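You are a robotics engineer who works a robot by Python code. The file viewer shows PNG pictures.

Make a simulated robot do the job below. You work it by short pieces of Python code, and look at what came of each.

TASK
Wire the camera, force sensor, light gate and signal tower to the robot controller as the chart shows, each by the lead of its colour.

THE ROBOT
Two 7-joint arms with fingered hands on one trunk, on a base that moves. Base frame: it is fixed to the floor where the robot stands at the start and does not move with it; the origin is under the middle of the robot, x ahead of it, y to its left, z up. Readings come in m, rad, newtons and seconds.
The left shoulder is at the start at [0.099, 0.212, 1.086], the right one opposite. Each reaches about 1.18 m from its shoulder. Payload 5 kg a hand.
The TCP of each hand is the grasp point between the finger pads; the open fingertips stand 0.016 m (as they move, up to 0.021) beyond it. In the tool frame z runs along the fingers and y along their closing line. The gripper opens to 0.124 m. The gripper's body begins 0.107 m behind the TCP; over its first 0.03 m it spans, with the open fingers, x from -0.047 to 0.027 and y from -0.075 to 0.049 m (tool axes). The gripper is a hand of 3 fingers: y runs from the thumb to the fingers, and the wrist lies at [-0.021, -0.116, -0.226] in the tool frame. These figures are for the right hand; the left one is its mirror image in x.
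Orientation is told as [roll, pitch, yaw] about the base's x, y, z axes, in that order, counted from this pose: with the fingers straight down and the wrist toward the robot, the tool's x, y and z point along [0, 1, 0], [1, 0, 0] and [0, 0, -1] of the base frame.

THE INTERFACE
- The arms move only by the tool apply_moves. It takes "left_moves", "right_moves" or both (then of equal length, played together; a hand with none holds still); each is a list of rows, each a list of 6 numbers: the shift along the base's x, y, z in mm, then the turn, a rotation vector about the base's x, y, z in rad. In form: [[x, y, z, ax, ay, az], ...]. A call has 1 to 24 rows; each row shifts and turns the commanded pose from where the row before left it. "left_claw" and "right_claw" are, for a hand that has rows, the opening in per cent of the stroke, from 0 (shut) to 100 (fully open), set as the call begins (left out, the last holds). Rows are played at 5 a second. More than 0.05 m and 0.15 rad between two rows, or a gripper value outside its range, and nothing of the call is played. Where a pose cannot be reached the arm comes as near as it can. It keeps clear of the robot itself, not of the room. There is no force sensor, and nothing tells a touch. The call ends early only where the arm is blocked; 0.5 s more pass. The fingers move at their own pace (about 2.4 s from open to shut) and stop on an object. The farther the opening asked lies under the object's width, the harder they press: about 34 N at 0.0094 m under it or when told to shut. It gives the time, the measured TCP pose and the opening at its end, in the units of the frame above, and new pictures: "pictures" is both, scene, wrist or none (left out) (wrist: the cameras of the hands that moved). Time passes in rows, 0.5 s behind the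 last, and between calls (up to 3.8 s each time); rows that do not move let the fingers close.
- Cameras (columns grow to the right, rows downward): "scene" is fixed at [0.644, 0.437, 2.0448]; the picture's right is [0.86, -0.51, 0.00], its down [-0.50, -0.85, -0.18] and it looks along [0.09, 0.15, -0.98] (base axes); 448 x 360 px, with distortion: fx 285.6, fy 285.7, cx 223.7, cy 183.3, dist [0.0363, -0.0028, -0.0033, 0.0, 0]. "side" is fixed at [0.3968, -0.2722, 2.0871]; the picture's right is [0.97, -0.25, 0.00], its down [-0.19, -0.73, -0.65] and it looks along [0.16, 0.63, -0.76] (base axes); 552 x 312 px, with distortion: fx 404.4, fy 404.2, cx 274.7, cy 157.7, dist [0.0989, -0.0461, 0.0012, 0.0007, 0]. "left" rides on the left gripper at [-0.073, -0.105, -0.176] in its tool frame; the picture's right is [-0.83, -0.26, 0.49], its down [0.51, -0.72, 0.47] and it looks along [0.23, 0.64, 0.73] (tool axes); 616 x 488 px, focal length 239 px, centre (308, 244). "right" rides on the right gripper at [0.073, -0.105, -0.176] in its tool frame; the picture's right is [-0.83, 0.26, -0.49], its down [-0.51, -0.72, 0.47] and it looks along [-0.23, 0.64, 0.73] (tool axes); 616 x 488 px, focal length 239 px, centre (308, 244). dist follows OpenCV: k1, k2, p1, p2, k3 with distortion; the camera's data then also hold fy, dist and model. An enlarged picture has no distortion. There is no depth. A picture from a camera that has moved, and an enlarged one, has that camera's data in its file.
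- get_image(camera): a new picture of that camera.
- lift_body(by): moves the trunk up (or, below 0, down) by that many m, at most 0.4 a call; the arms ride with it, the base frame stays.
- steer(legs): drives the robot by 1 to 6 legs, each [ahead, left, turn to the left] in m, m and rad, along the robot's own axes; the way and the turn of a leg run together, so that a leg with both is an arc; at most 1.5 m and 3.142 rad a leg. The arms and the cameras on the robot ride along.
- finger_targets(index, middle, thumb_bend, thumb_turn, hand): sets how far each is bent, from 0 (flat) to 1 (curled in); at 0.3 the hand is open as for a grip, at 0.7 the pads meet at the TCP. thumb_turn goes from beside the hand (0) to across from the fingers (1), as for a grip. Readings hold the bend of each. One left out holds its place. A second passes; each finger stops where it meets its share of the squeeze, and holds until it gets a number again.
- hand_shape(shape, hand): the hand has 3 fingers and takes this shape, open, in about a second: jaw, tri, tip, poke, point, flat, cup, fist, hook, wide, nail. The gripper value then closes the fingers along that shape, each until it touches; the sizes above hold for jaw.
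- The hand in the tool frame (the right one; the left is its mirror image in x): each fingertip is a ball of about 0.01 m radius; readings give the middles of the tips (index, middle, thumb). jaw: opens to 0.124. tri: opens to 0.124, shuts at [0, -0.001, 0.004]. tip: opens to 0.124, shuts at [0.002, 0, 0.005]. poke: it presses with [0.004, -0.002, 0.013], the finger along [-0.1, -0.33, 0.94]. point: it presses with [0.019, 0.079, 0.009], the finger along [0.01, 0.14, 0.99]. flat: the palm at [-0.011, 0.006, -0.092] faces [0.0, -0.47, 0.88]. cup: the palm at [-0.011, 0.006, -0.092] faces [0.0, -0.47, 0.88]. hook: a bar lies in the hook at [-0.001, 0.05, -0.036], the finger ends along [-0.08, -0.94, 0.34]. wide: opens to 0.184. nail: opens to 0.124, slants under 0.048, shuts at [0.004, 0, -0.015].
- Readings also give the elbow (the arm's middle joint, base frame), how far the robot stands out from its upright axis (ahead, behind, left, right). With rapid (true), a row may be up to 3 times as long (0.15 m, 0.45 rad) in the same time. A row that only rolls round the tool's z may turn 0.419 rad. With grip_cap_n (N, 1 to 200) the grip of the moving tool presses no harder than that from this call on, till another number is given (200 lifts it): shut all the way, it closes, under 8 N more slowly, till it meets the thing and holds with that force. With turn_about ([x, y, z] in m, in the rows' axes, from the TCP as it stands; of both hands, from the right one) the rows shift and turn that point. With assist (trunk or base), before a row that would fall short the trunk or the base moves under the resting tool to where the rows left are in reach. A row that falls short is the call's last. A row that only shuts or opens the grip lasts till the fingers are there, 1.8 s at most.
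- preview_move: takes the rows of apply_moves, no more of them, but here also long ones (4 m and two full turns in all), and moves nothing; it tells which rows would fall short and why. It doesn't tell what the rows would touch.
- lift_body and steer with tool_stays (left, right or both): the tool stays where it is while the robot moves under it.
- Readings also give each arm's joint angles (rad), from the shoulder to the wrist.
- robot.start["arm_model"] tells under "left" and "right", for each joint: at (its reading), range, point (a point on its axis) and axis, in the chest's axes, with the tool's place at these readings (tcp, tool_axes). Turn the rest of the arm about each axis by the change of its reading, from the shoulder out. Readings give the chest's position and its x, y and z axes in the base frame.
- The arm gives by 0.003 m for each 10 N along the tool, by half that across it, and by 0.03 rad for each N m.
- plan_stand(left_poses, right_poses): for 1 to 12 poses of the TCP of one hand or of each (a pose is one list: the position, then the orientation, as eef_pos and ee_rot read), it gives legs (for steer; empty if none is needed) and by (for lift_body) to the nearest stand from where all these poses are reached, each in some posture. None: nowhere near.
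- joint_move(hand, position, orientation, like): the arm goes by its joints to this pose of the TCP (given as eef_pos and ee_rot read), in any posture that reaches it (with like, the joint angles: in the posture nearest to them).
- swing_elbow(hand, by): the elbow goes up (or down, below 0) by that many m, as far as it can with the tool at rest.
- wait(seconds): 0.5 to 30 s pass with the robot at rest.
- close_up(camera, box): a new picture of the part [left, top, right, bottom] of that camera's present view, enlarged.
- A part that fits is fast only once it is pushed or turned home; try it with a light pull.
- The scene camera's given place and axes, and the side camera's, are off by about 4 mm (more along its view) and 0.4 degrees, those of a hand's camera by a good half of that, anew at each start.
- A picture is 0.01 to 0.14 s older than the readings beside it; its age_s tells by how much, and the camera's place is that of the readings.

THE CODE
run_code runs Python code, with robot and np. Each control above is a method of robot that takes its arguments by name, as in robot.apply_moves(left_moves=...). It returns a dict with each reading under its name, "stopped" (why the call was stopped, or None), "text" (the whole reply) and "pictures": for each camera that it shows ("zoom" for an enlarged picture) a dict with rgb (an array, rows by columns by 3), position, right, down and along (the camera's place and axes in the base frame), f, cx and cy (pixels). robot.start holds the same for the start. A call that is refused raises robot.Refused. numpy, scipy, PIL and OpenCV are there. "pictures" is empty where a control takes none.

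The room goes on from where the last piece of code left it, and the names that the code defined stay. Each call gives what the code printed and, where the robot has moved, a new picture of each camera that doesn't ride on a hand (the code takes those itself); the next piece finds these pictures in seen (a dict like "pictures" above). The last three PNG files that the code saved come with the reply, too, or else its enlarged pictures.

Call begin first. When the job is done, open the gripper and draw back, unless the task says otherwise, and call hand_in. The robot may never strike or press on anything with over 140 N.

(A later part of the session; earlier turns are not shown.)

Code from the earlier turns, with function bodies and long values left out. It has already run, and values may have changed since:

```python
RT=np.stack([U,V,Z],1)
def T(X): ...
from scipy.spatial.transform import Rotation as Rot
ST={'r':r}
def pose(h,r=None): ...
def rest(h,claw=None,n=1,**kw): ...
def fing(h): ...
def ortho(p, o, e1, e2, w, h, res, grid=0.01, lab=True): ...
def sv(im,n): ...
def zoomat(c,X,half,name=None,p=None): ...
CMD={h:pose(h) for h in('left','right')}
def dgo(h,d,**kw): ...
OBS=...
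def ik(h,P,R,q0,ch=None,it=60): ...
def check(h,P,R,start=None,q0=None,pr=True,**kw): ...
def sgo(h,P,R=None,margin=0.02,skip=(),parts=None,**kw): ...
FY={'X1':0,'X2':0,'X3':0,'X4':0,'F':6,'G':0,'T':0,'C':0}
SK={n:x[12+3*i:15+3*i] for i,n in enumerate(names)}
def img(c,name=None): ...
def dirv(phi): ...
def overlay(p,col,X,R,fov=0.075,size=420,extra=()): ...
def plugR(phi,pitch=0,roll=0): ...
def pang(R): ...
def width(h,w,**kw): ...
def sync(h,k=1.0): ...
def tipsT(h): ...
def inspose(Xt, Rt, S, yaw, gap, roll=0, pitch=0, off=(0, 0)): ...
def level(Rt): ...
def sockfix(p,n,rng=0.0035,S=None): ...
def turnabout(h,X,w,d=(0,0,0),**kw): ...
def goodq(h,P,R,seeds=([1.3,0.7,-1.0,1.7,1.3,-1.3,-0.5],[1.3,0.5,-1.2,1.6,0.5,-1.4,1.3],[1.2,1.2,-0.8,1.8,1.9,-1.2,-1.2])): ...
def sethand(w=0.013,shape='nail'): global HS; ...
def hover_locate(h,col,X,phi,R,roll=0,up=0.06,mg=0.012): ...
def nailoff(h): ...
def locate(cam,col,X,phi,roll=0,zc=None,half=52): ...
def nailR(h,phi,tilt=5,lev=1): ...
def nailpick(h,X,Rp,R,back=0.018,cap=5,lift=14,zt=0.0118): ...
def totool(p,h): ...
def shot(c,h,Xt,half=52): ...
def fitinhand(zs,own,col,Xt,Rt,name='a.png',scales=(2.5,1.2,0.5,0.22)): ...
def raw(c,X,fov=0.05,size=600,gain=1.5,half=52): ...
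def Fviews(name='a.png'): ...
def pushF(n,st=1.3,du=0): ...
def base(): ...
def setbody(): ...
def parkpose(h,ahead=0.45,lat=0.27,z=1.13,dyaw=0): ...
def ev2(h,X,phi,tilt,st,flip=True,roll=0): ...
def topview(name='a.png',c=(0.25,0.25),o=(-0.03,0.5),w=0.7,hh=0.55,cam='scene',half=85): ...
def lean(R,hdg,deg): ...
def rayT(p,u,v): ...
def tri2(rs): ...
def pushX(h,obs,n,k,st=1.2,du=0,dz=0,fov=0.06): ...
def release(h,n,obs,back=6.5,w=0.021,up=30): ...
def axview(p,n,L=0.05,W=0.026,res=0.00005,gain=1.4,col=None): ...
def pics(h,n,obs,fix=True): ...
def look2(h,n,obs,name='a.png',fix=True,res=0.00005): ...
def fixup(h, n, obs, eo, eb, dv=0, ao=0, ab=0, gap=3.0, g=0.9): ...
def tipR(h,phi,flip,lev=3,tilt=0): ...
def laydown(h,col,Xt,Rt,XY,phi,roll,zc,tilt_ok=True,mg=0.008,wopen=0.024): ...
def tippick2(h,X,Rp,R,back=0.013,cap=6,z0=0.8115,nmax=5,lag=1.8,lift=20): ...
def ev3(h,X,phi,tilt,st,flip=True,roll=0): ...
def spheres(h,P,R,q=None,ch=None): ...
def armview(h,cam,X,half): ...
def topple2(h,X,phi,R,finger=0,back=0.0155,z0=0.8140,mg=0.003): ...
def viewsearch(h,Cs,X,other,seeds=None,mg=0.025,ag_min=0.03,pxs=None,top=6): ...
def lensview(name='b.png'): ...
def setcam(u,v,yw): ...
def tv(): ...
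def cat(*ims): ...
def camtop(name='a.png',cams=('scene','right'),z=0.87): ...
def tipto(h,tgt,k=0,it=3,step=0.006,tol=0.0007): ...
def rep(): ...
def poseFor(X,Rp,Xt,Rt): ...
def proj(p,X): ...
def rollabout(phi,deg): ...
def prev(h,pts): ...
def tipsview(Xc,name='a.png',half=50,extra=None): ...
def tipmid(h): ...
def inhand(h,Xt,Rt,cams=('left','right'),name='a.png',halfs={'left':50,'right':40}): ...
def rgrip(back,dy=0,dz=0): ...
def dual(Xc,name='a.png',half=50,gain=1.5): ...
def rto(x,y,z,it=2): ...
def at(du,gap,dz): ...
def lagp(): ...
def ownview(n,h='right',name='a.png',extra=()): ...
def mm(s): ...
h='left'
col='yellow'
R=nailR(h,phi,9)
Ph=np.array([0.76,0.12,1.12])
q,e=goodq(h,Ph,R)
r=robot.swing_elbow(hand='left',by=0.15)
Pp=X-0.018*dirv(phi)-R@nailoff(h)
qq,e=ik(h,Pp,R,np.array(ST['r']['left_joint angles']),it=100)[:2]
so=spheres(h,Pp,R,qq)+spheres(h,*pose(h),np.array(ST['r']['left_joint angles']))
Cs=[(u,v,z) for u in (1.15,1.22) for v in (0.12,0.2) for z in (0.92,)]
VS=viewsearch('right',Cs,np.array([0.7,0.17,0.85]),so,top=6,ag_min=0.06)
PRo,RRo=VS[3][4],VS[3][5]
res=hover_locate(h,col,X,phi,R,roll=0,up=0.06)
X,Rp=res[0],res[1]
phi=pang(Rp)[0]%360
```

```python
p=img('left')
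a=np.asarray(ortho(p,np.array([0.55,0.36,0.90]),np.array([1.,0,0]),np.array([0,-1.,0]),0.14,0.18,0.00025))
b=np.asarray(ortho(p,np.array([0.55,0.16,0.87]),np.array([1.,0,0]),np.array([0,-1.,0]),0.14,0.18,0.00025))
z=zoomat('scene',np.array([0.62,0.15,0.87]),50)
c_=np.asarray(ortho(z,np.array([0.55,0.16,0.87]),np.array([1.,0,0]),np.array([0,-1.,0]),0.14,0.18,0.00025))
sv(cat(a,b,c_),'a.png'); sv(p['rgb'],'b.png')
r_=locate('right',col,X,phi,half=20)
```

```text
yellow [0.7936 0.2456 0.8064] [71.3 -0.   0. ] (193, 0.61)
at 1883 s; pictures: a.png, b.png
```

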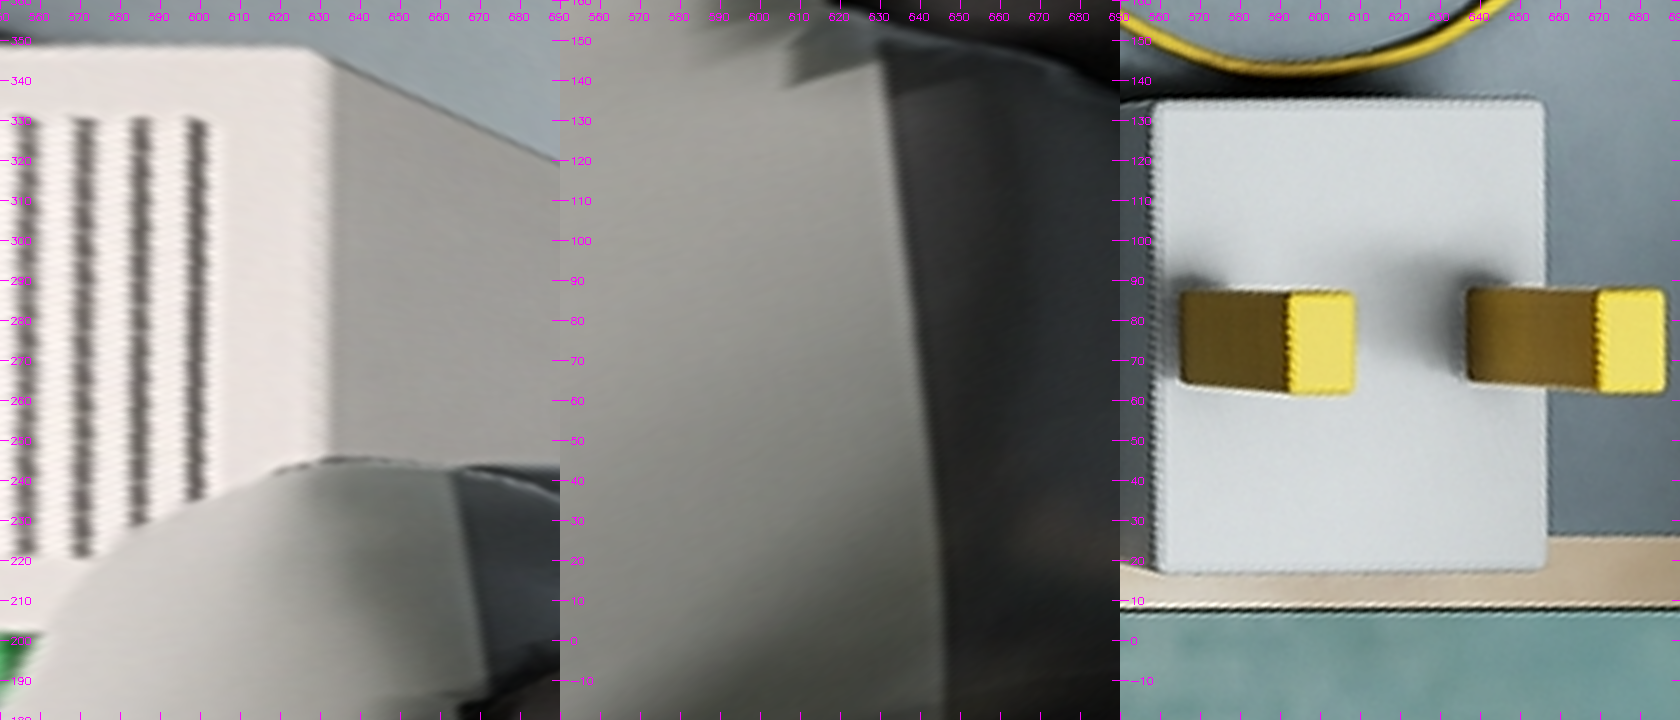

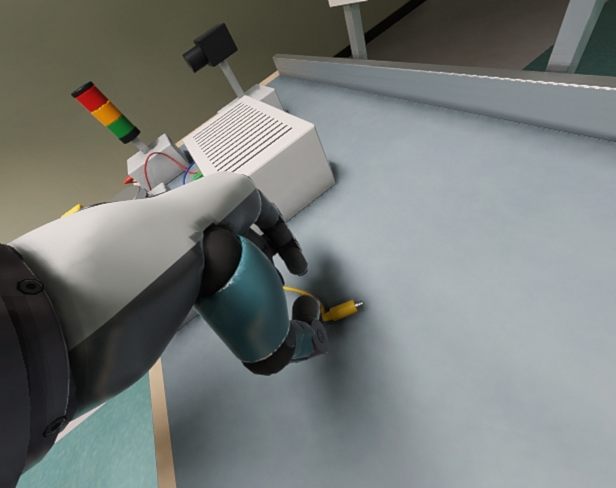

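```python
R=nailR(h,phi,9)
out=nailpick(h,X,Rp,R,back=0.018,cap=5,lift=14)
print(out)
P,Rm=pose(h); Xc=X-0.012*dirv(phi)+[0,0,0.014]
sv(cat(raw('left',Xc,fov=0.08,size=600),raw('right',Xc,fov=0.08,size=600,half=20)),'a.png')
```

```text
clear at grip (0.0916, 'ctl', 'idx2')
check left (0.0854, 'ctl', 'idx2') ikerr 0.0000 arms (0.127, 'cam', 'idx2') q [ 1.36  0.14 -1.58  1.24  0.45 -1.29  1.82]
left at [0.7869 0.2267 0.7979] err mm [-1.2 -0.2 -0.5] rot deg [ 0.09 -0.06 -0.1 ] w 0.0233 q [ 1.37  0.14 -1.59  1.25  0.45 -1.29  1.82]
touch 4 0.7 [0.8106 0.8121]
nail 0.0064 [0.75, 0.99, 0.5, 1.0] [[-0.0061, 0.011, -0.0151], [0.0136, -0.0046, -0.0672], [-0.0031, -0.0158, -0.0174]]
nail 0.0061 [0.75, 0.99, 0.5, 1.0] [[-0.0061, 0.011, -0.0151], [0.0129, -0.0041, -0.069], [-0.0031, -0.0158, -0.0174]]
[0.7894 0.2281 0.8145]
at 1891 s; pictures: scene, side, a.png
```

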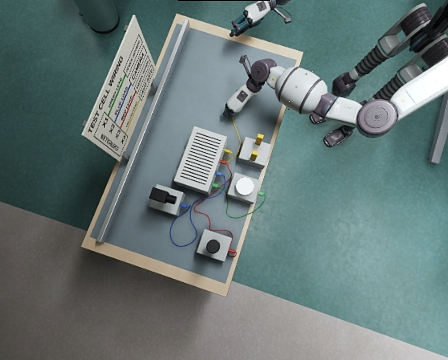

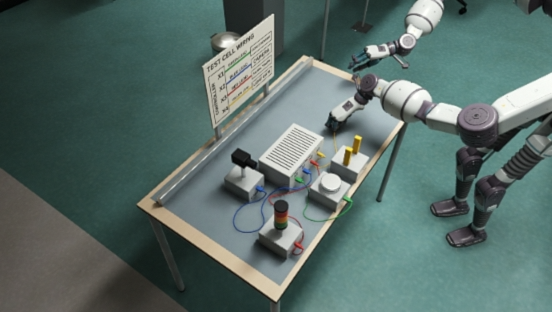

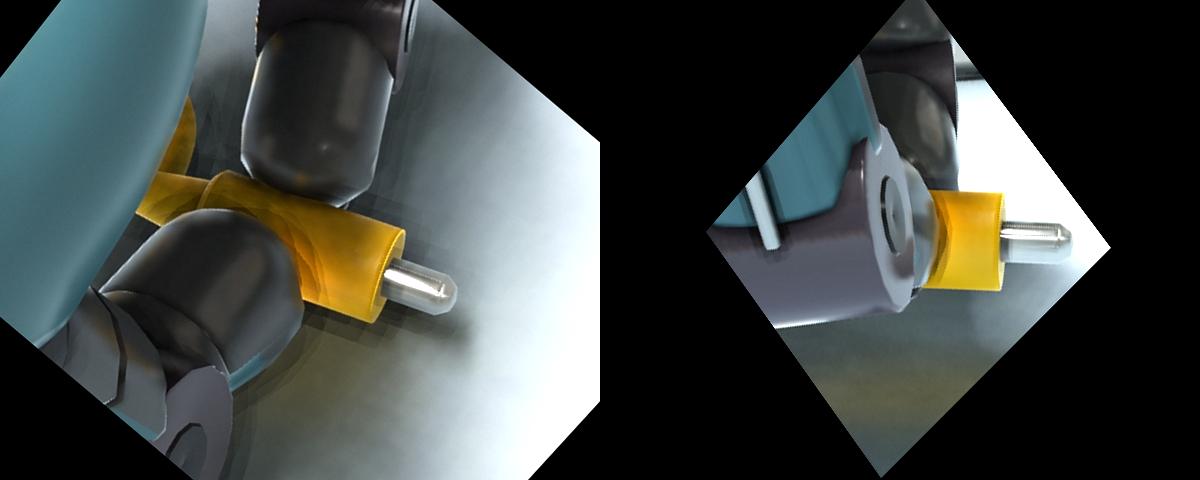

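```python
rest(h,0,n=2,grip_cap_n=12); fing(h)
dgo(h,[-12,-5,20],step=0.006,quiet=True)
P,Rm=pose(h)
Rt=R.T@plugR(phi); Xt=nailoff(h)+R.T@(0.018*dirv(phi)+np.array([0,0,-0.004]))
z_own=shot('left',h,Xt,52); z1=shot('right',h,Xt,22)
Xt,Rt=fitinhand([z_own,z1],[1,0],col,Xt,Rt,name='a.png')[:2]
Rt=level(Rt); print(Rt, pang(Rm@Rt)); print(np.round((tipsT(h)-(P+Rm@Xt))@(Rm@Rt)*1000,1))
```

```text
nail 0.0055 [0.75, 1.0, 0.5, 1.0] [[-0.0068, 0.0116, -0.014], [0.0126, -0.0031, -0.0708], [-0.0027, -0.0157, -0.0166]]
[-20.7782  -4.2727  -9.3685] (245, 0.49, array([ 0. ,  0. ,  0.1, -1.4]))
[[-0.9808 -0.0891 -0.1736]
 [-0.0934  0.9955  0.0166]
 [ 0.1713  0.0325 -0.9847]]
[[-0.9808 -0.092  -0.1721]
 [-0.0934  0.9956  0.    ]
 [ 0.1713  0.0161 -0.9851]] [65.1 -0.9  0.9]
[[-16.   14.4   2.2]
 [-17.9 -13.2   4. ]]
at 1893 s; pictures: scene, side, a.png
```

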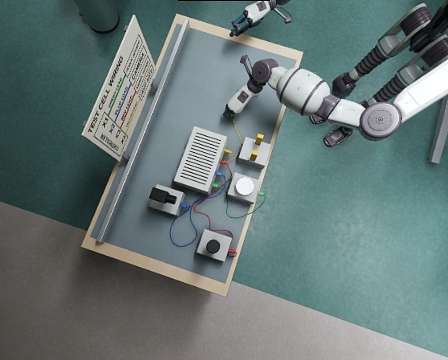

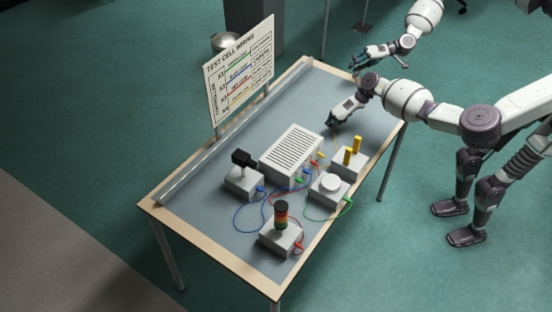

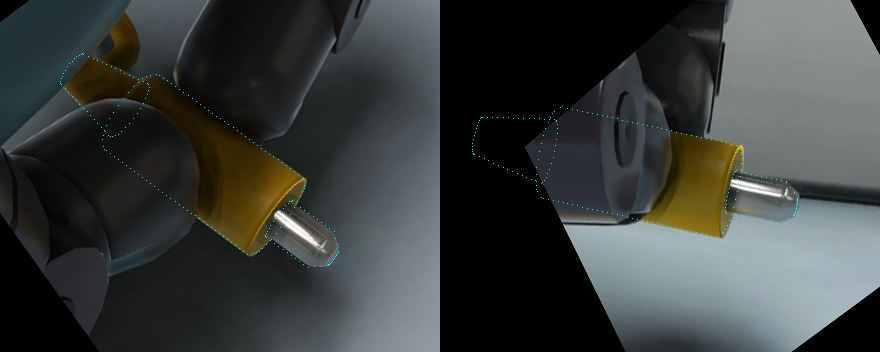

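```python
sethand(0.0128,'nail')
def carry(XX,hd,margin=0.015,step=0.008):
    P,R=poseFor(np.array(XX),plugR(hd),Xt,Rt); sgo(h,P,R,margin=margin,step=step,quiet=True)
def cordview(name='a.png',c=(0.6,0.12,0.9)):
    c=np.array(c)
    sv(cat(zoomat('scene',c,45)['rgb'],zoomat('side',c,55)['rgb'],zoomat('right',c,110)['rgb']),name)
carry((0.745,0.235,0.89),72); cordview('b.png')
carry((0.68,0.215,0.96),80)
carry((0.60,0.205,1.0),88); fing(h); cordview()
```

```text
nail 0.0047 [0.75, 1.0, 0.5, 1.0] [[-0.0068, 0.0116, -0.014], [0.0128, -0.0014, -0.0707], [-0.004, -0.0145, -0.0173]]
at 1900 s; pictures: scene, side, b.png, a.png
```

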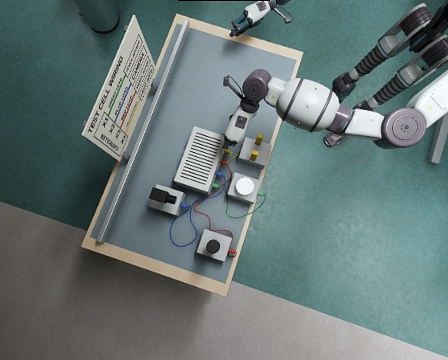

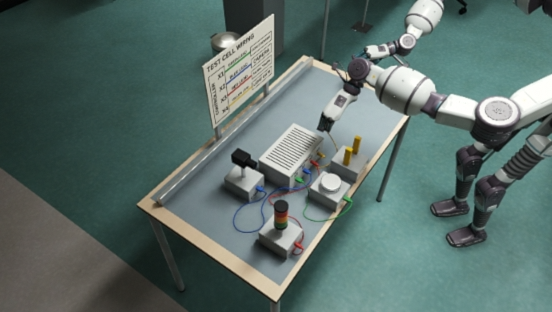

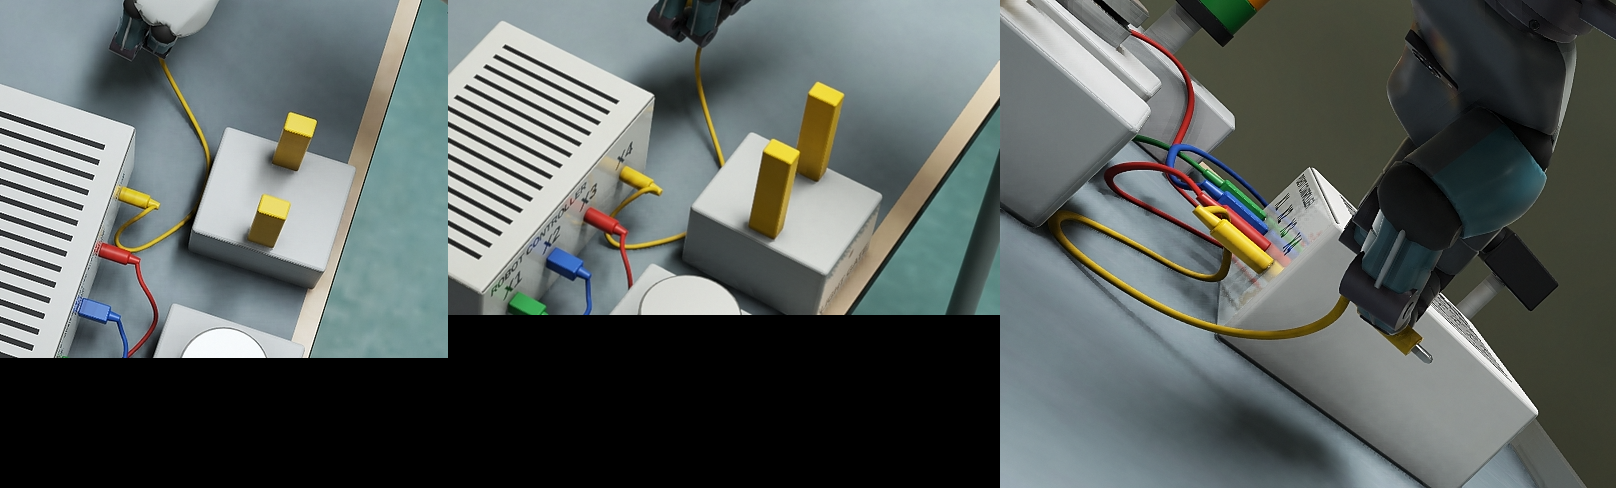

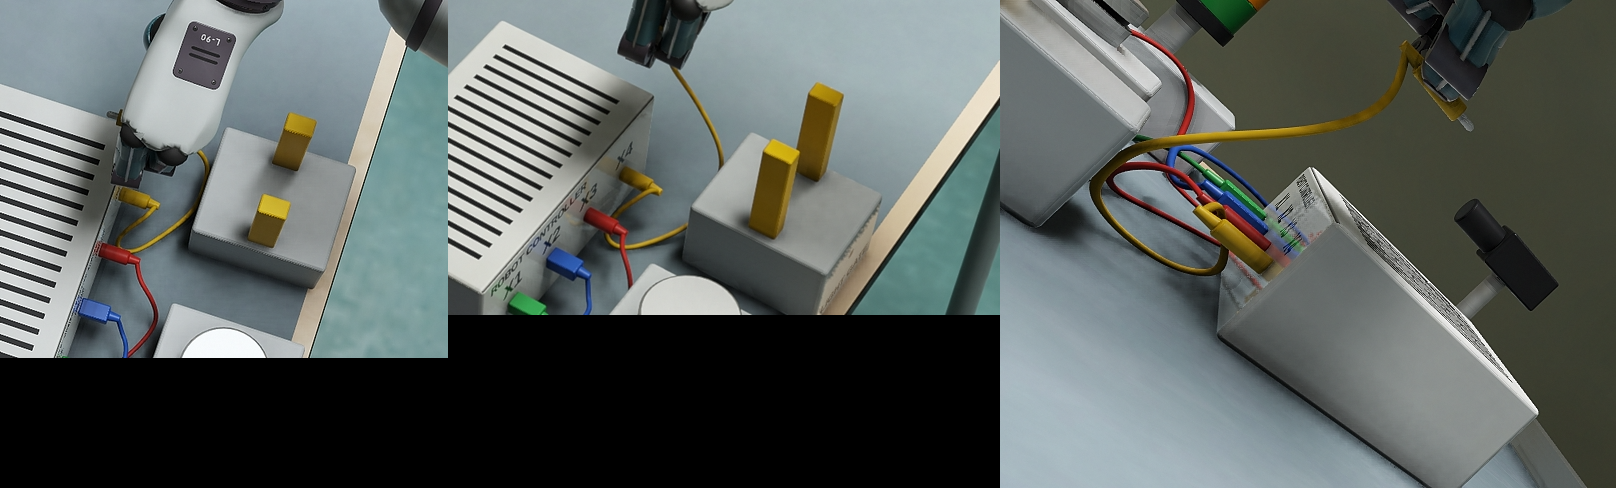

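```python
carry((0.595,0.145,1.005),90); cordview('b.png')
carry((0.53,0.13,1.005),90); fing(h); cordview()
```

```text
nail 0.0047 [0.75, 1.0, 0.5, 1.0] [[-0.0068, 0.0116, -0.014], [0.0128, -0.0014, -0.0707], [-0.004, -0.0145, -0.0173]]
at 1905 s; pictures: scene, side, b.png, a.png
```

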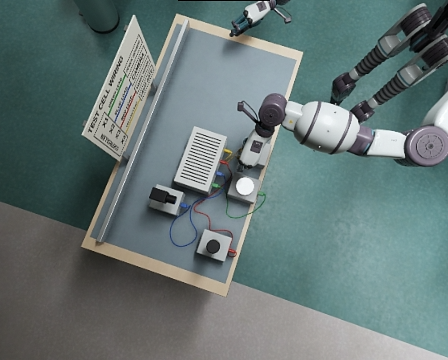

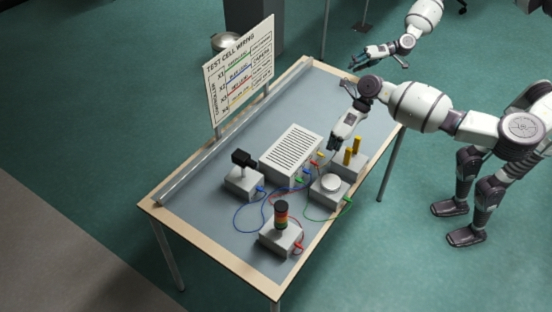

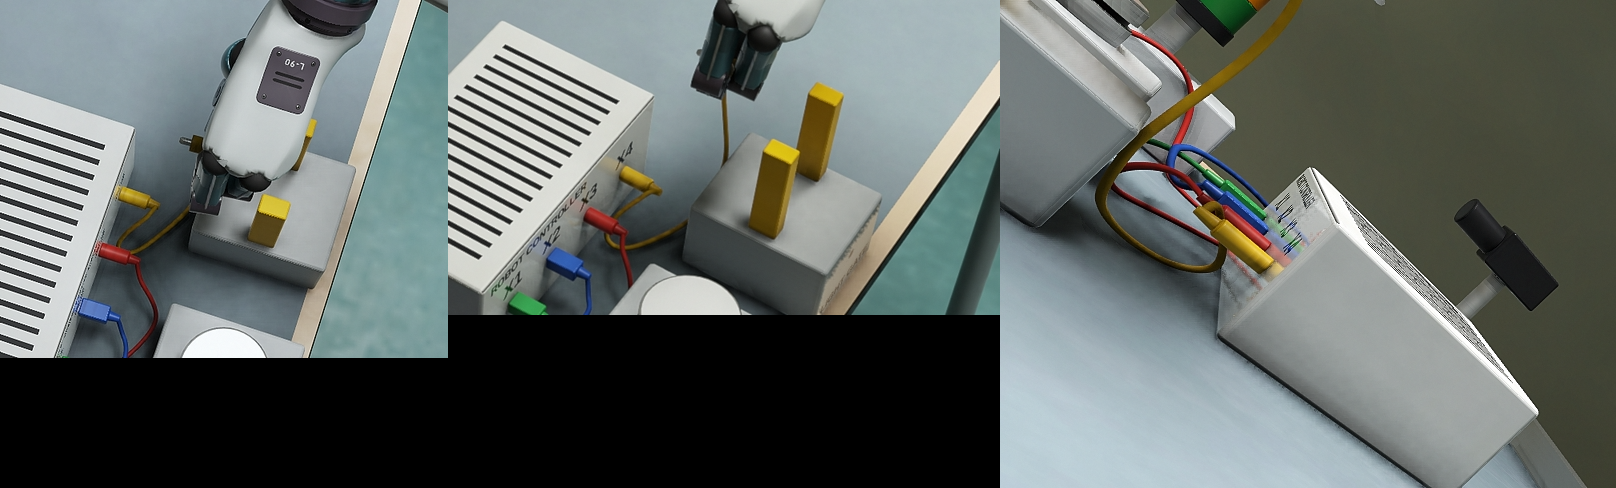

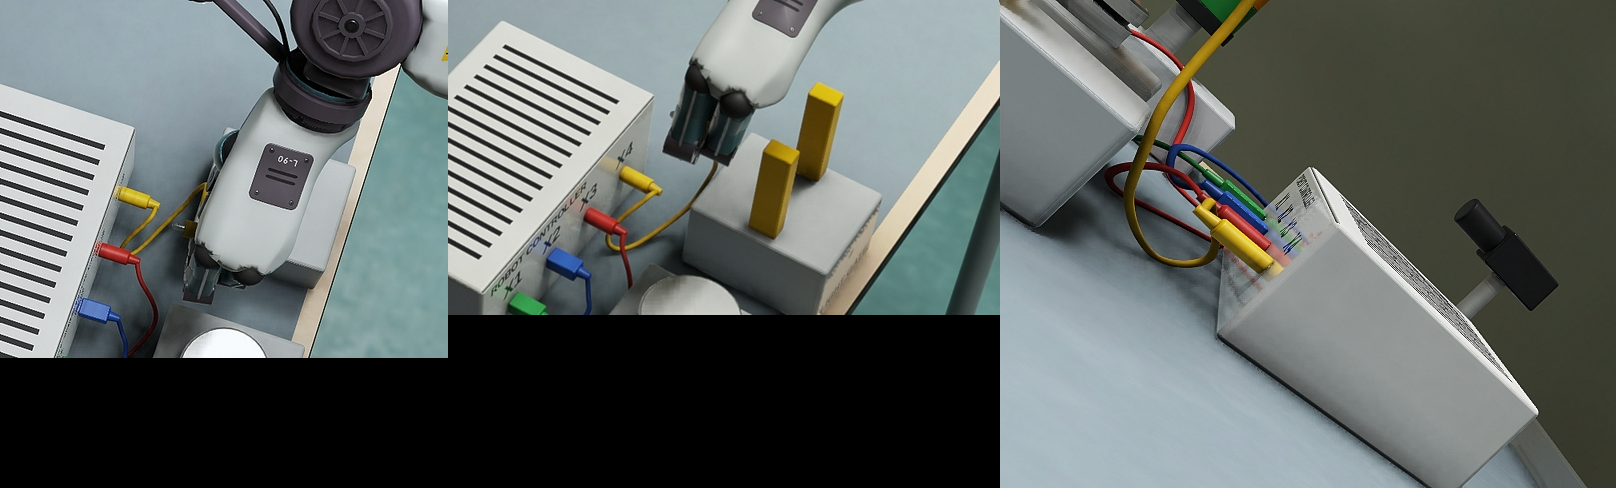

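```python
carry((0.495,0.10,0.995),90); 
carry((0.495,0.05,0.975),90); fing(h); cordview(c=(0.56,0.1,0.9))
```

```text
nail 0.0049 [0.75, 1.0, 0.5, 1.0] [[-0.0068, 0.0116, -0.014], [0.0128, -0.0014, -0.0707], [-0.004, -0.0145, -0.0173]]
at 1908 s; pictures: scene, side, a.png
```

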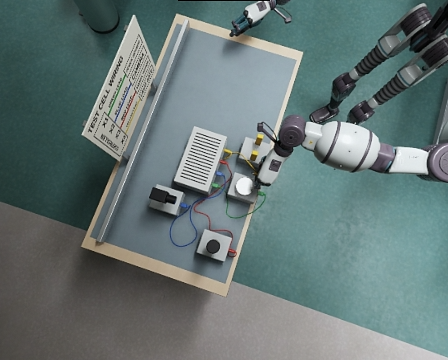

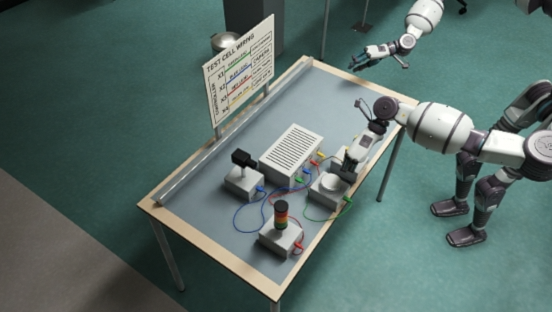

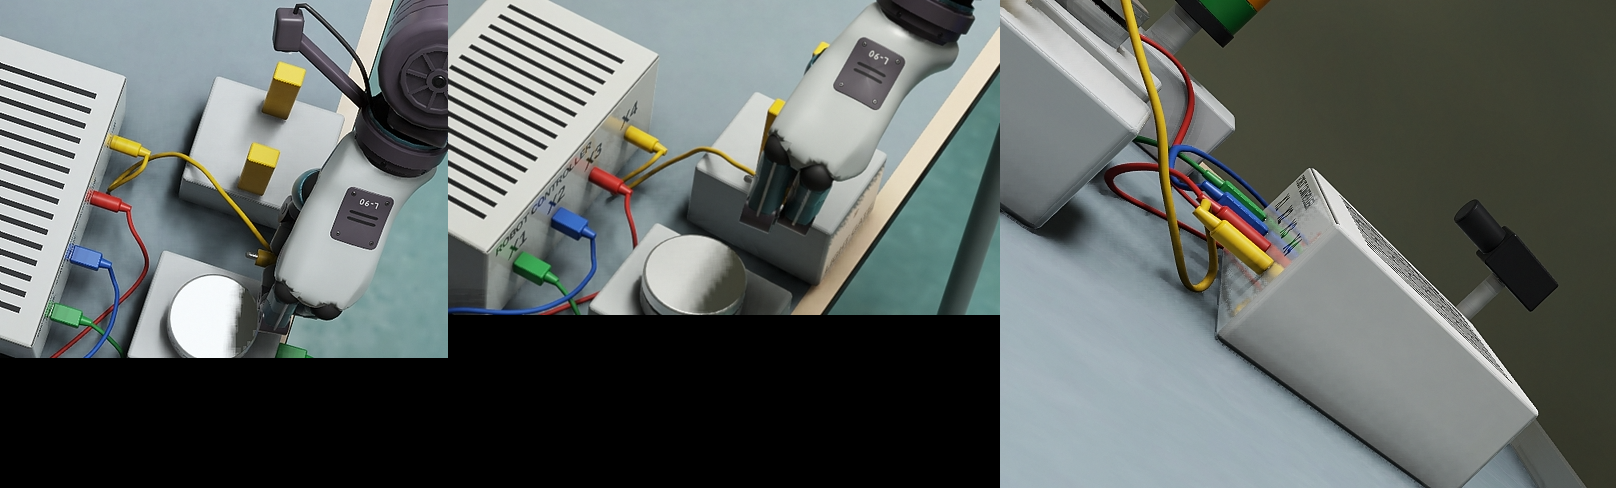

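```python
carry((0.51,0.0,0.94),90)
carry((0.545,-0.018,0.895),90); fing(h); cordview('b.png',c=(0.56,0.08,0.88))
carry((0.595,-0.018,0.87),90); fing(h); cordview(c=(0.56,0.08,0.88))
```

```text
nail 0.0034 [0.75, 1.0, 0.5, 1.0] [[-0.0068, 0.0116, -0.014], [0.0128, -0.0014, -0.0707], [-0.0029, -0.0155, -0.0157]]
nail 0.0034 [0.75, 1.0, 0.5, 1.0] [[-0.0068, 0.0116, -0.014], [0.0128, -0.0014, -0.0707], [-0.0029, -0.0155, -0.0157]]
at 1914 s; pictures: scene, side, b.png, a.png
```

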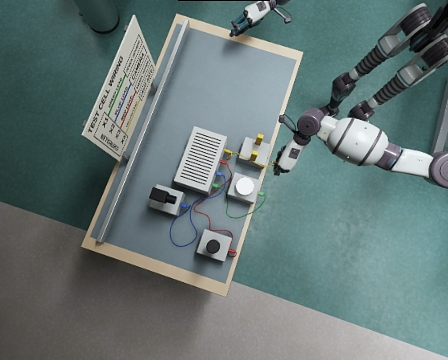

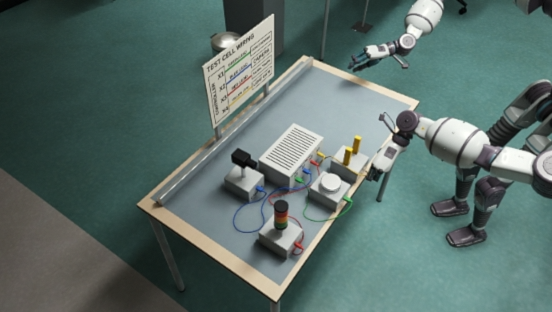

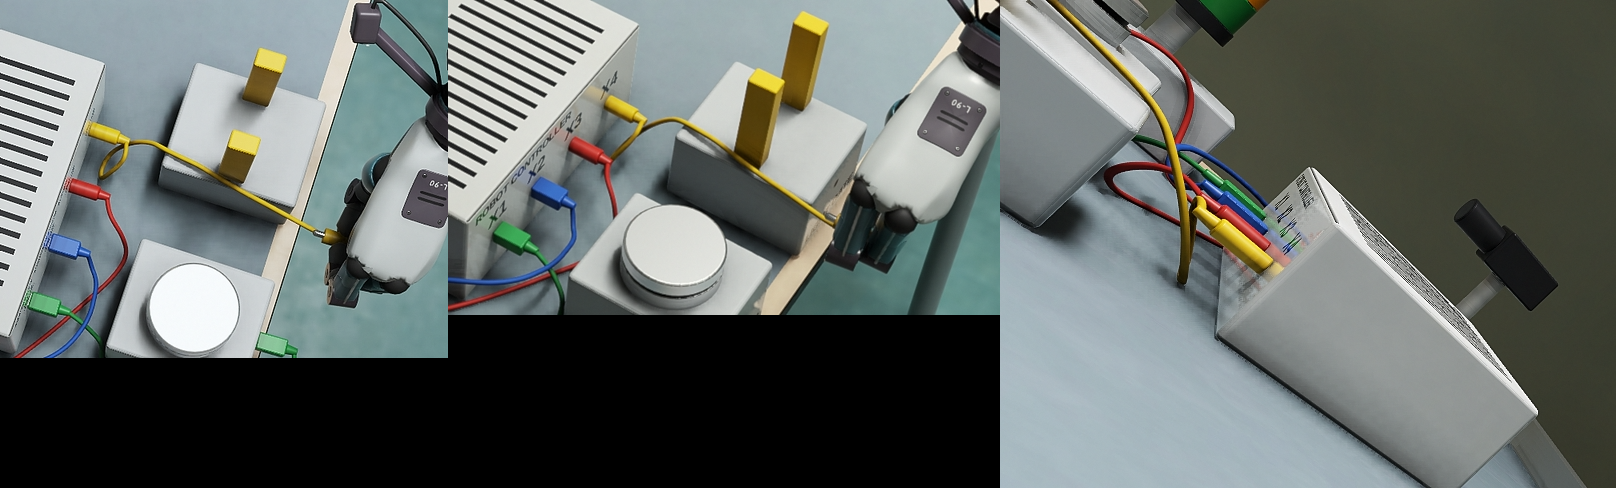

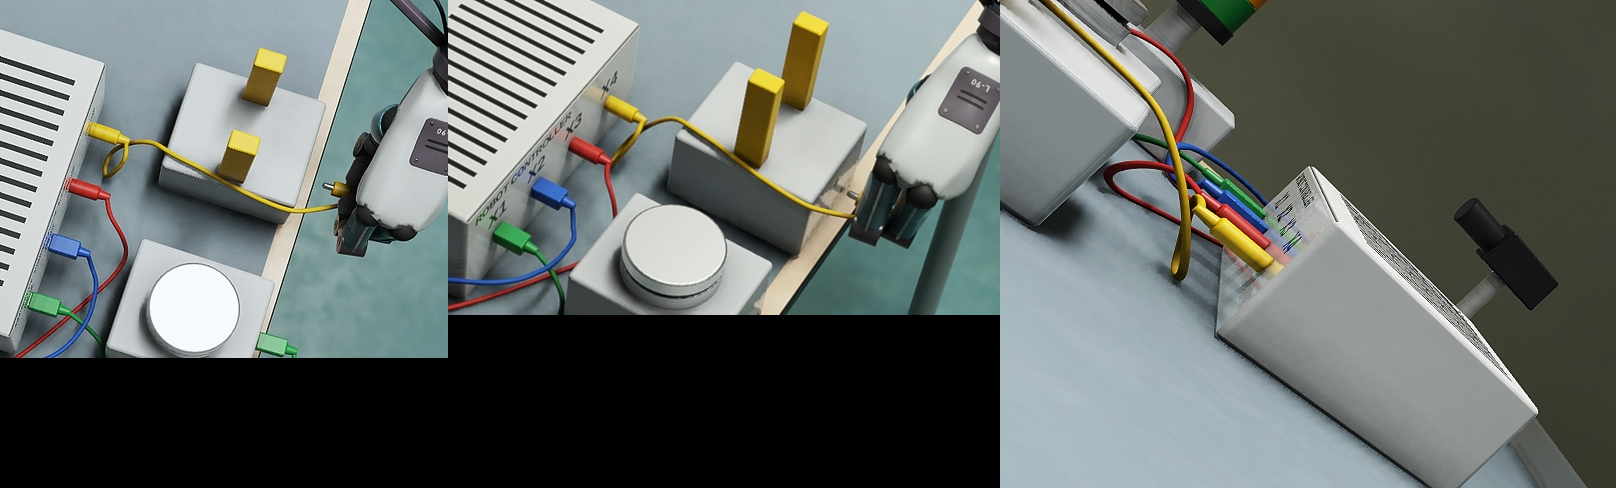

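```python
P,R=inspose(Xt,Rt,SK['G'],FY['G'],0.01); qq,e=ik(h,P,R,np.array(ST['r']['left_joint angles']),it=100)[:2]
so=spheres(h,P,R,qq)
Cs=[(u,v,z) for u in (0.90,0.96) for v in (-0.035,-0.06) for z in (0.87,0.90)]
VS=viewsearch('right',Cs,SK['G']+[0,-0.01,0],so,top=8,ag_min=0.045)
```

```text
1.05 [ 0.96  -0.035  0.9  ] (80, 230) 0 [0.82  0.131 0.914] [ 0.59  0.71 -0.95  1.88 -1.25 -0.7   1.82] (0.0582, 'table', 'fore') (0.109, 'idx2', 'cam')
1.05 [ 0.96 -0.06  0.9 ] (80, 230) 0 [0.832 0.115 0.918] [ 0.57  0.7  -0.97  1.93 -1.23 -0.81  1.74] (0.0574, 'table', 'fore') (0.107, 'idx2', 'cam')
1.05 [ 0.96  -0.035  0.9  ] (80, 230) -20 [0.811 0.11  0.963] [ 0.64  0.74 -1.    1.93 -1.42 -0.68  1.66] (0.0773, 'table', 'fore') (0.074, 'idx2', 'cam')
1.05 [ 0.96 -0.06  0.9 ] (80, 230) -20 [0.82  0.093 0.966] [ 0.63  0.72 -1.03  1.97 -1.37 -0.77  1.54] (0.0759, 'table', 'fore') (0.072, 'idx2', 'cam')
1.04 [ 0.96 -0.06  0.9 ] (190, 240) 0 [0.789 0.074 0.893] [ 0.65  0.7  -1.    1.89 -1.04 -0.51  1.6 ] (0.0557, 'table', 'thumb1') (0.063, 'idx2', 'cam')
1.04 [ 0.96  -0.035  0.87 ] (90, 90) -20 [0.852 0.148 0.913] [ 0.63  0.72 -1.05  1.94 -1.13 -0.94  1.26] (0.0589, 'table', 'cam') (0.117, 'idx2', 'cam')
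1.04 [ 0.96  -0.035  0.9  ] (90, 90) -20 [0.848 0.149 0.932] [ 0.68  0.74 -1.06  2.   -0.96 -0.95  1.1 ] (0.0862, 'table', 'cam') (0.106, 'idx2', 'cam')
1.04 [ 0.96 -0.06  0.87] (90, 90) -20 [0.865 0.13  0.914] [ 0.61  0.7  -1.06  1.97 -1.14 -1.05  1.2 ] (0.0626, 'table', 'fore') (0.117, 'idx2', 'cam')
at 1914 s; pictures: none, as the robot has not moved
```

```python
PRo,RRo=VS[0][4],VS[0][5]
print(check('right',PRo,RRo))
sgo('right',PRo,RRo)
carry((0.612,-0.014,0.862),90,margin=0.008,step=0.005)
S=SK['G']
zb=zoomat('right',S+[0,-0.012,0.005],36); zo=zoomat('left',S+[0,0.005,0.025],80)
im=np.asarray(ortho(zo,np.array([0.555,0.045,0.8695]),np.array([1.,0,0]),np.array([0,-1.,0]),0.115,0.06,0.0001))
sv(im,'a.png')
sv(cat(np.clip(zb['rgb']*1.3,0,255).astype(np.uint8),zo['rgb']),'b.png')
print(T(zb['position']),T(zo['position']))
```

```text
check right (0.0592, 'table', 'fore') ikerr 0.0000 arms (0.14, 'idx2', 'cam') q [ 0.6   0.72 -0.97  1.88 -1.24 -0.71  1.83]
((0.0592, 'table', 'fore'), np.float64(5.883532858882666e-06), array([ 0.5998,  0.7205, -0.9654,  1.8836, -1.2429, -0.7122,  1.8306]), (0.14, 'idx2', 'cam'))
right at [0.8217 0.1343 0.9121] err mm [ 1.3  3.2 -1.8] rot deg [-0.11 -0.08 -0.05] w 0.026 q [ 0.61  0.73 -0.97  1.88 -1.24 -0.71  1.84]
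[ 0.9623 -0.0334  0.8974] [0.7071 0.0201 1.033 ]
at 1918 s; pictures: scene, side, a.png, b.png
```

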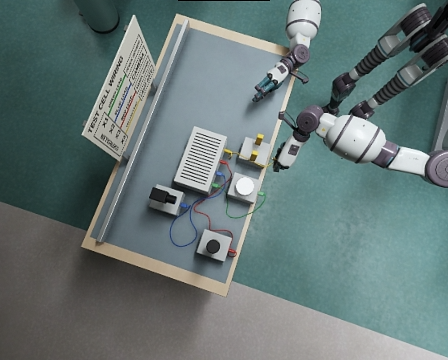

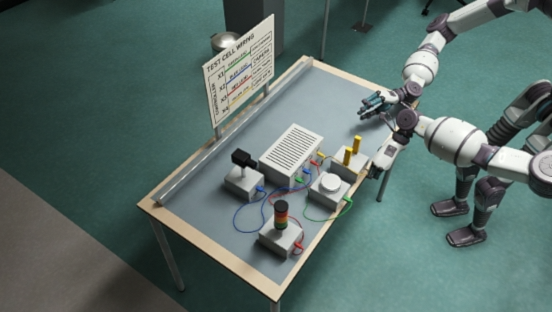

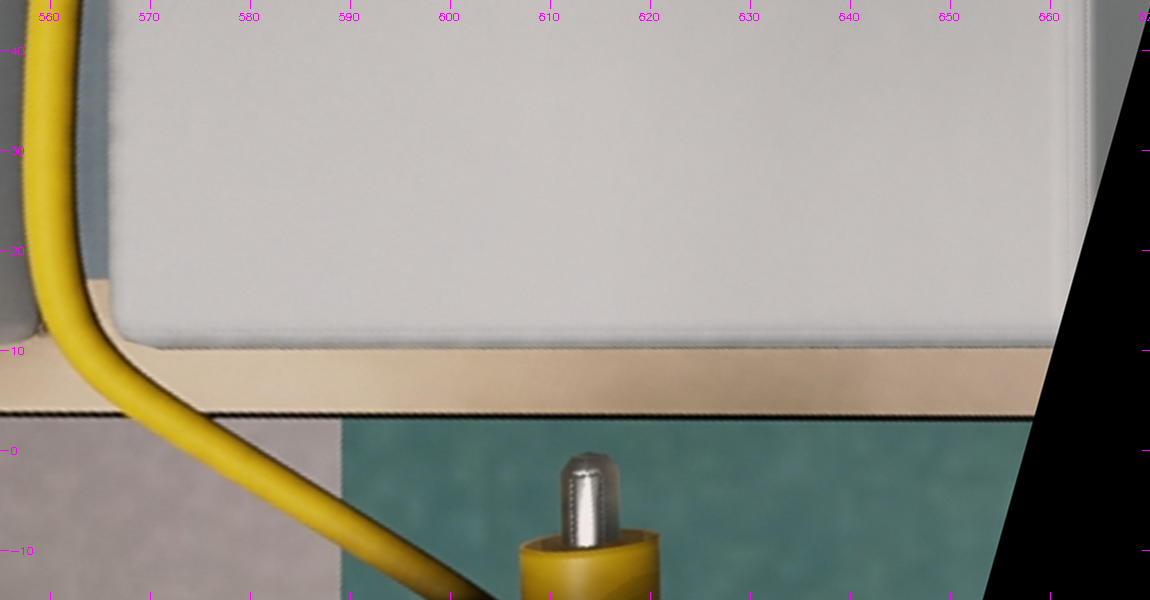

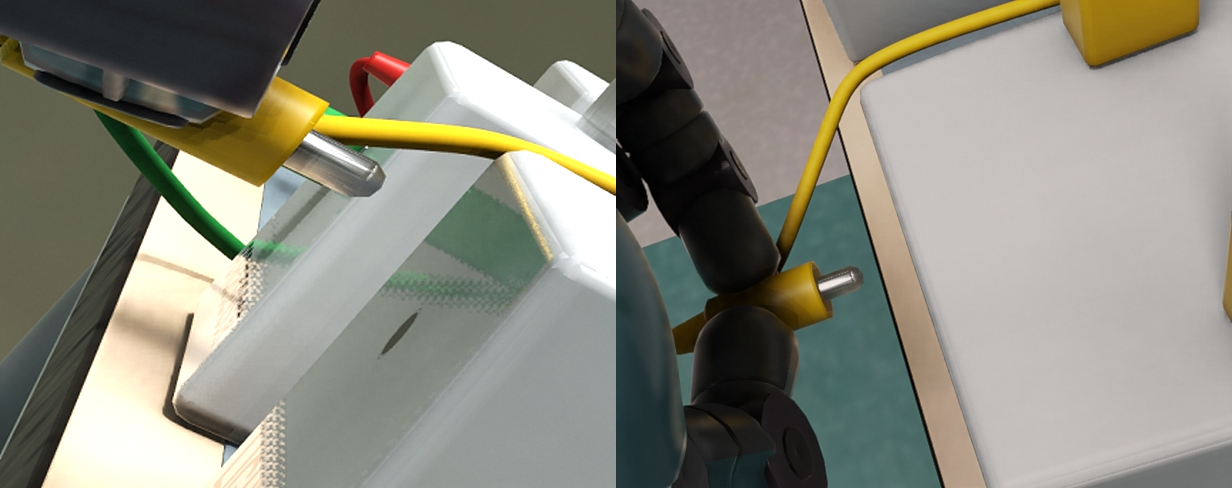

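```python
SK['G']=np.array([0.614,0.0102,0.845]); FY['G']=0.1; S=SK['G']
OBS['gate']=('box',[0.614,0.069,0.835],[0.049,0.059,0.035],0.1)
zb=zoomat('right',S+[0,-0.012,0],40)
q=sockfix(zb,'G',0.005); print(q[1:],T(q[0]['position']))
ZBG=q[0]
def gateedge(z,u0=0.566):
    # left top edge of the gate: last grey-to-white step, found from the box side
    im=np.asarray(ortho(z,np.array([u0-0.006,0.040,0.8695]),np.array([1.,0,0]),np.array([0,-1.,0]),0.016,0.014,0.0001,grid=0)).astype(float)
    pr=np.median(im[...,2]+im[...,0],axis=0)/2; ref=np.median(pr[-25:])
    k=len(pr)-25
    while k>0 and pr[k]>ref-22: k-=1
    return u0-0.006+k*0.0001,ref,pr[max(k-8,0)]
print(gateedge(zo)); U0G=gateedge(zo)[0]
def lookG(name='a.png',fix=False):
    global ZBG
    S=SK['G']
    z1=zoomat('left',S+[-0.012,0.0,0.01],70); u=gateedge(z1)
    z2=zoomat('left',S+[0,-0.015,0],52); z2=dict(z2); z2['position']=z2['position']+RT@np.array([U0G-u[0],0,0])
    z3=zoomat('right',S+[0,-0.015,0],34); z3=dict(z3)
    for k in ('position','right','down','along'): z3[k]=ZBG[k]
    if fix:
        q=sockfix(z3,'G',0.0015); print('obs fix',q[1:]); z3=q[0]
    sv(np.vstack([axview(z2,'G'),axview(z3,'G')]),name)
    print('edge',np.round(u,4),'meas-cmd',np.round((pose('left')[0]-CMD['left'][0])*1000,1),np.round(pose('left')[0],4))
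P,R=inspose(Xt,Rt,S,FY['G'],0.015)
e=(P-pose(h)[0])*1000; print(e, np.degrees(Rot.from_matrix(R@CMD[h][1].T).as_rotvec()))
dgo(h,e,step=0.003,quiet=True)
lookG(fix=True)
```

```text
(array([-0.7, -0.6]), 0.41) [ 0.9625 -0.0327  0.8968]
(0.5663999999999999, np.float64(193.0), np.float64(121.0))
[  5.9587   6.8232 -16.9044] [-0.  -0.   0.1]
obs fix (array([0.4, 0. ]), 0.35)
edge [  0.5655 214.      63.5   ] meas-cmd [-1.8  1.2  0.5] [ 0.6136 -0.0252  0.8328]
at 1920 s; pictures: scene, side, a.png
```

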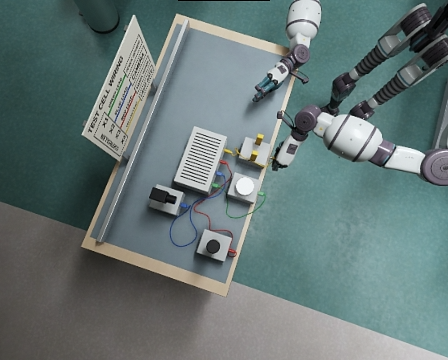

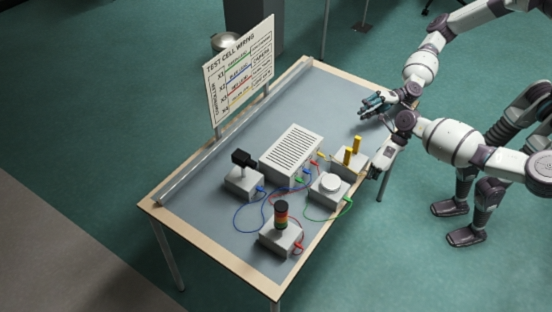

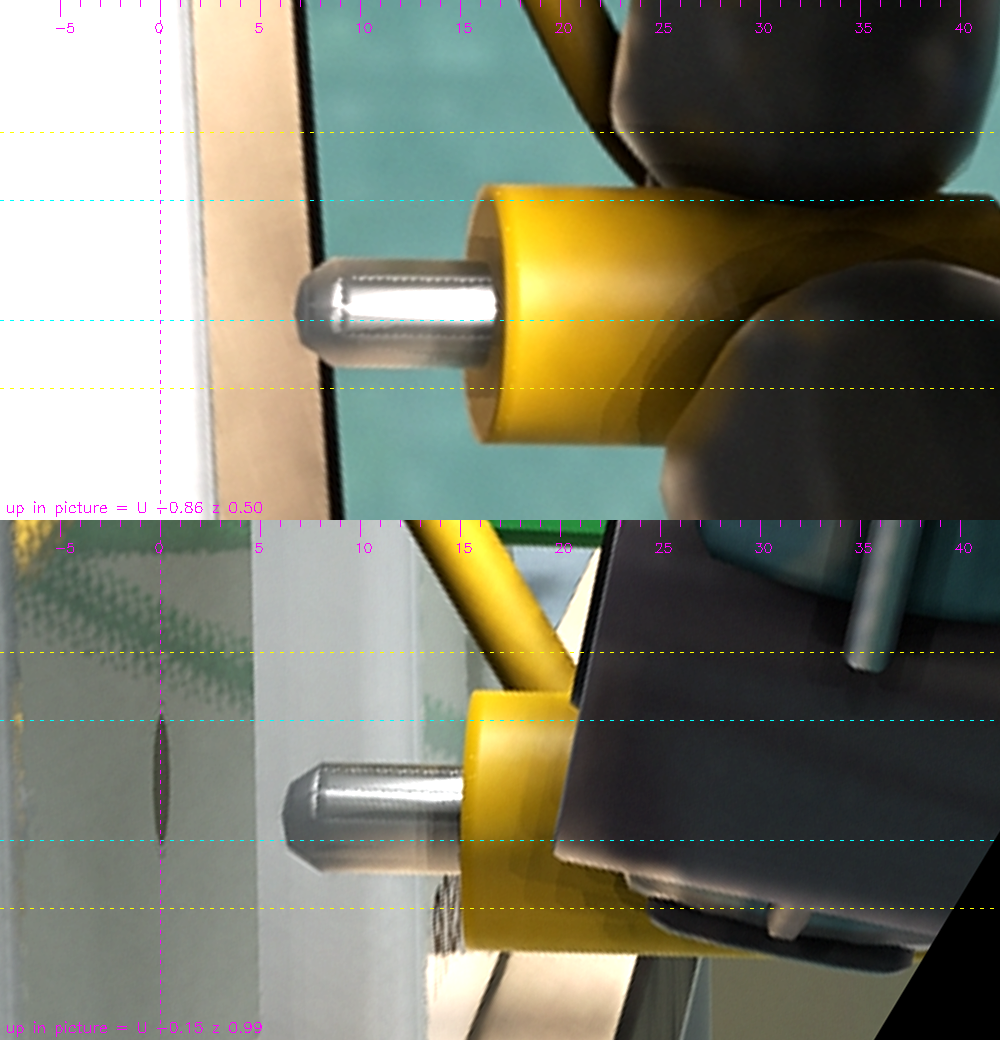

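```python
turnabout(h,S-np.array([0,0.006,0]),np.radians([-0.7,0,-1.1]),[-2.1,3.3,1.6],quiet=True,step=0.002)
lookG(fix=True)
```

```text
obs fix (array([0. , 0.1]), 0.3)
edge [  0.5675 205.      52.5   ] meas-cmd [-1.4  0.3  0.1] [ 0.6114 -0.0228  0.8344]
at 1921 s; pictures: scene, side, a.png
```

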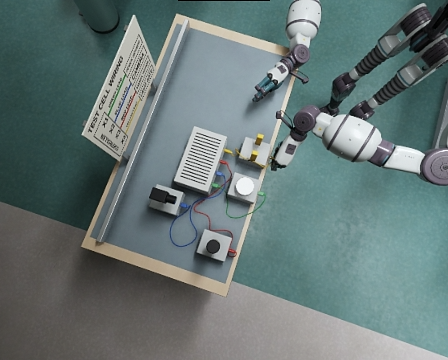

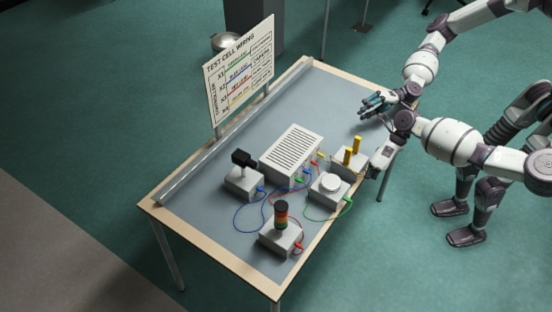

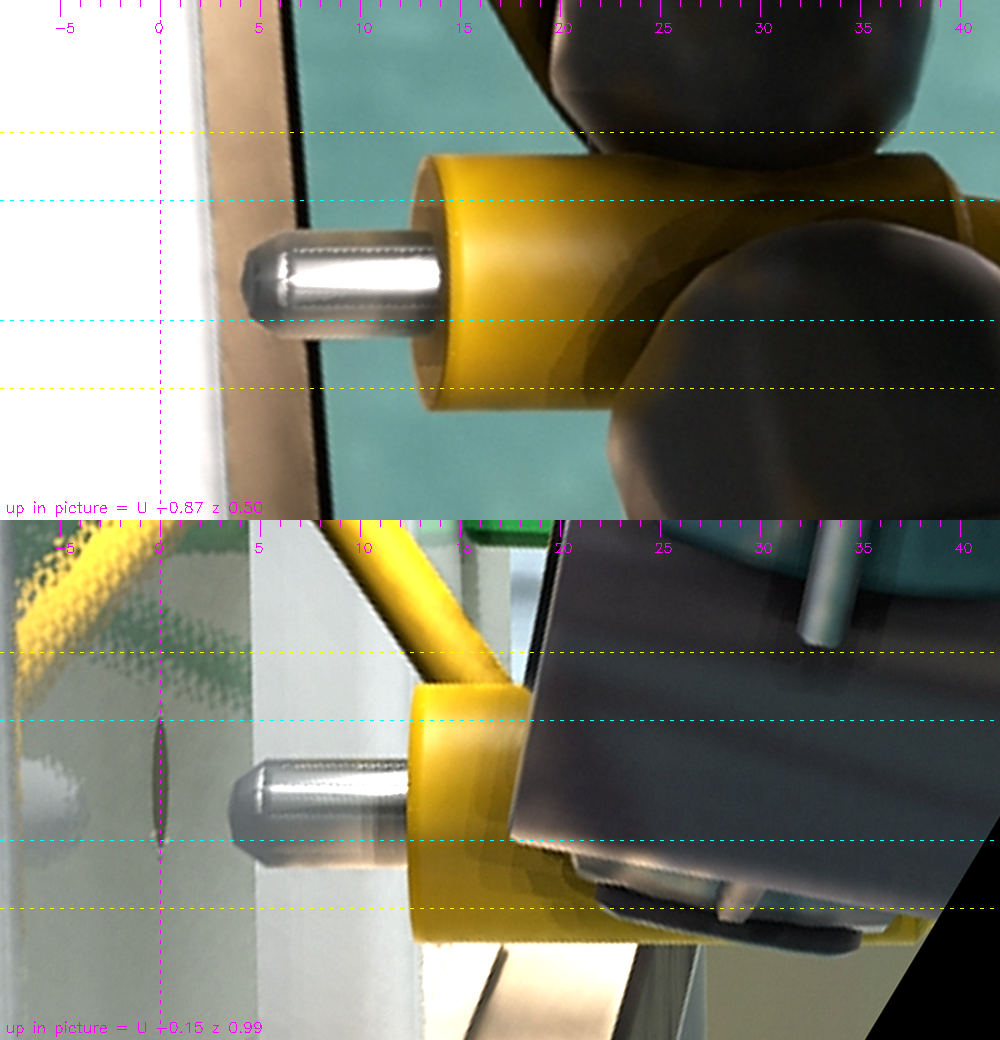

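```python
dgo(h,[-0.5,2.0,1.4],step=0.002,quiet=True)
lookG()
```

```text
edge [  0.5669 200.5      6.    ] meas-cmd [-2.9  0.  -0.7] [ 0.6094 -0.0212  0.835 ]
at 1922 s; pictures: scene, side, a.png
```

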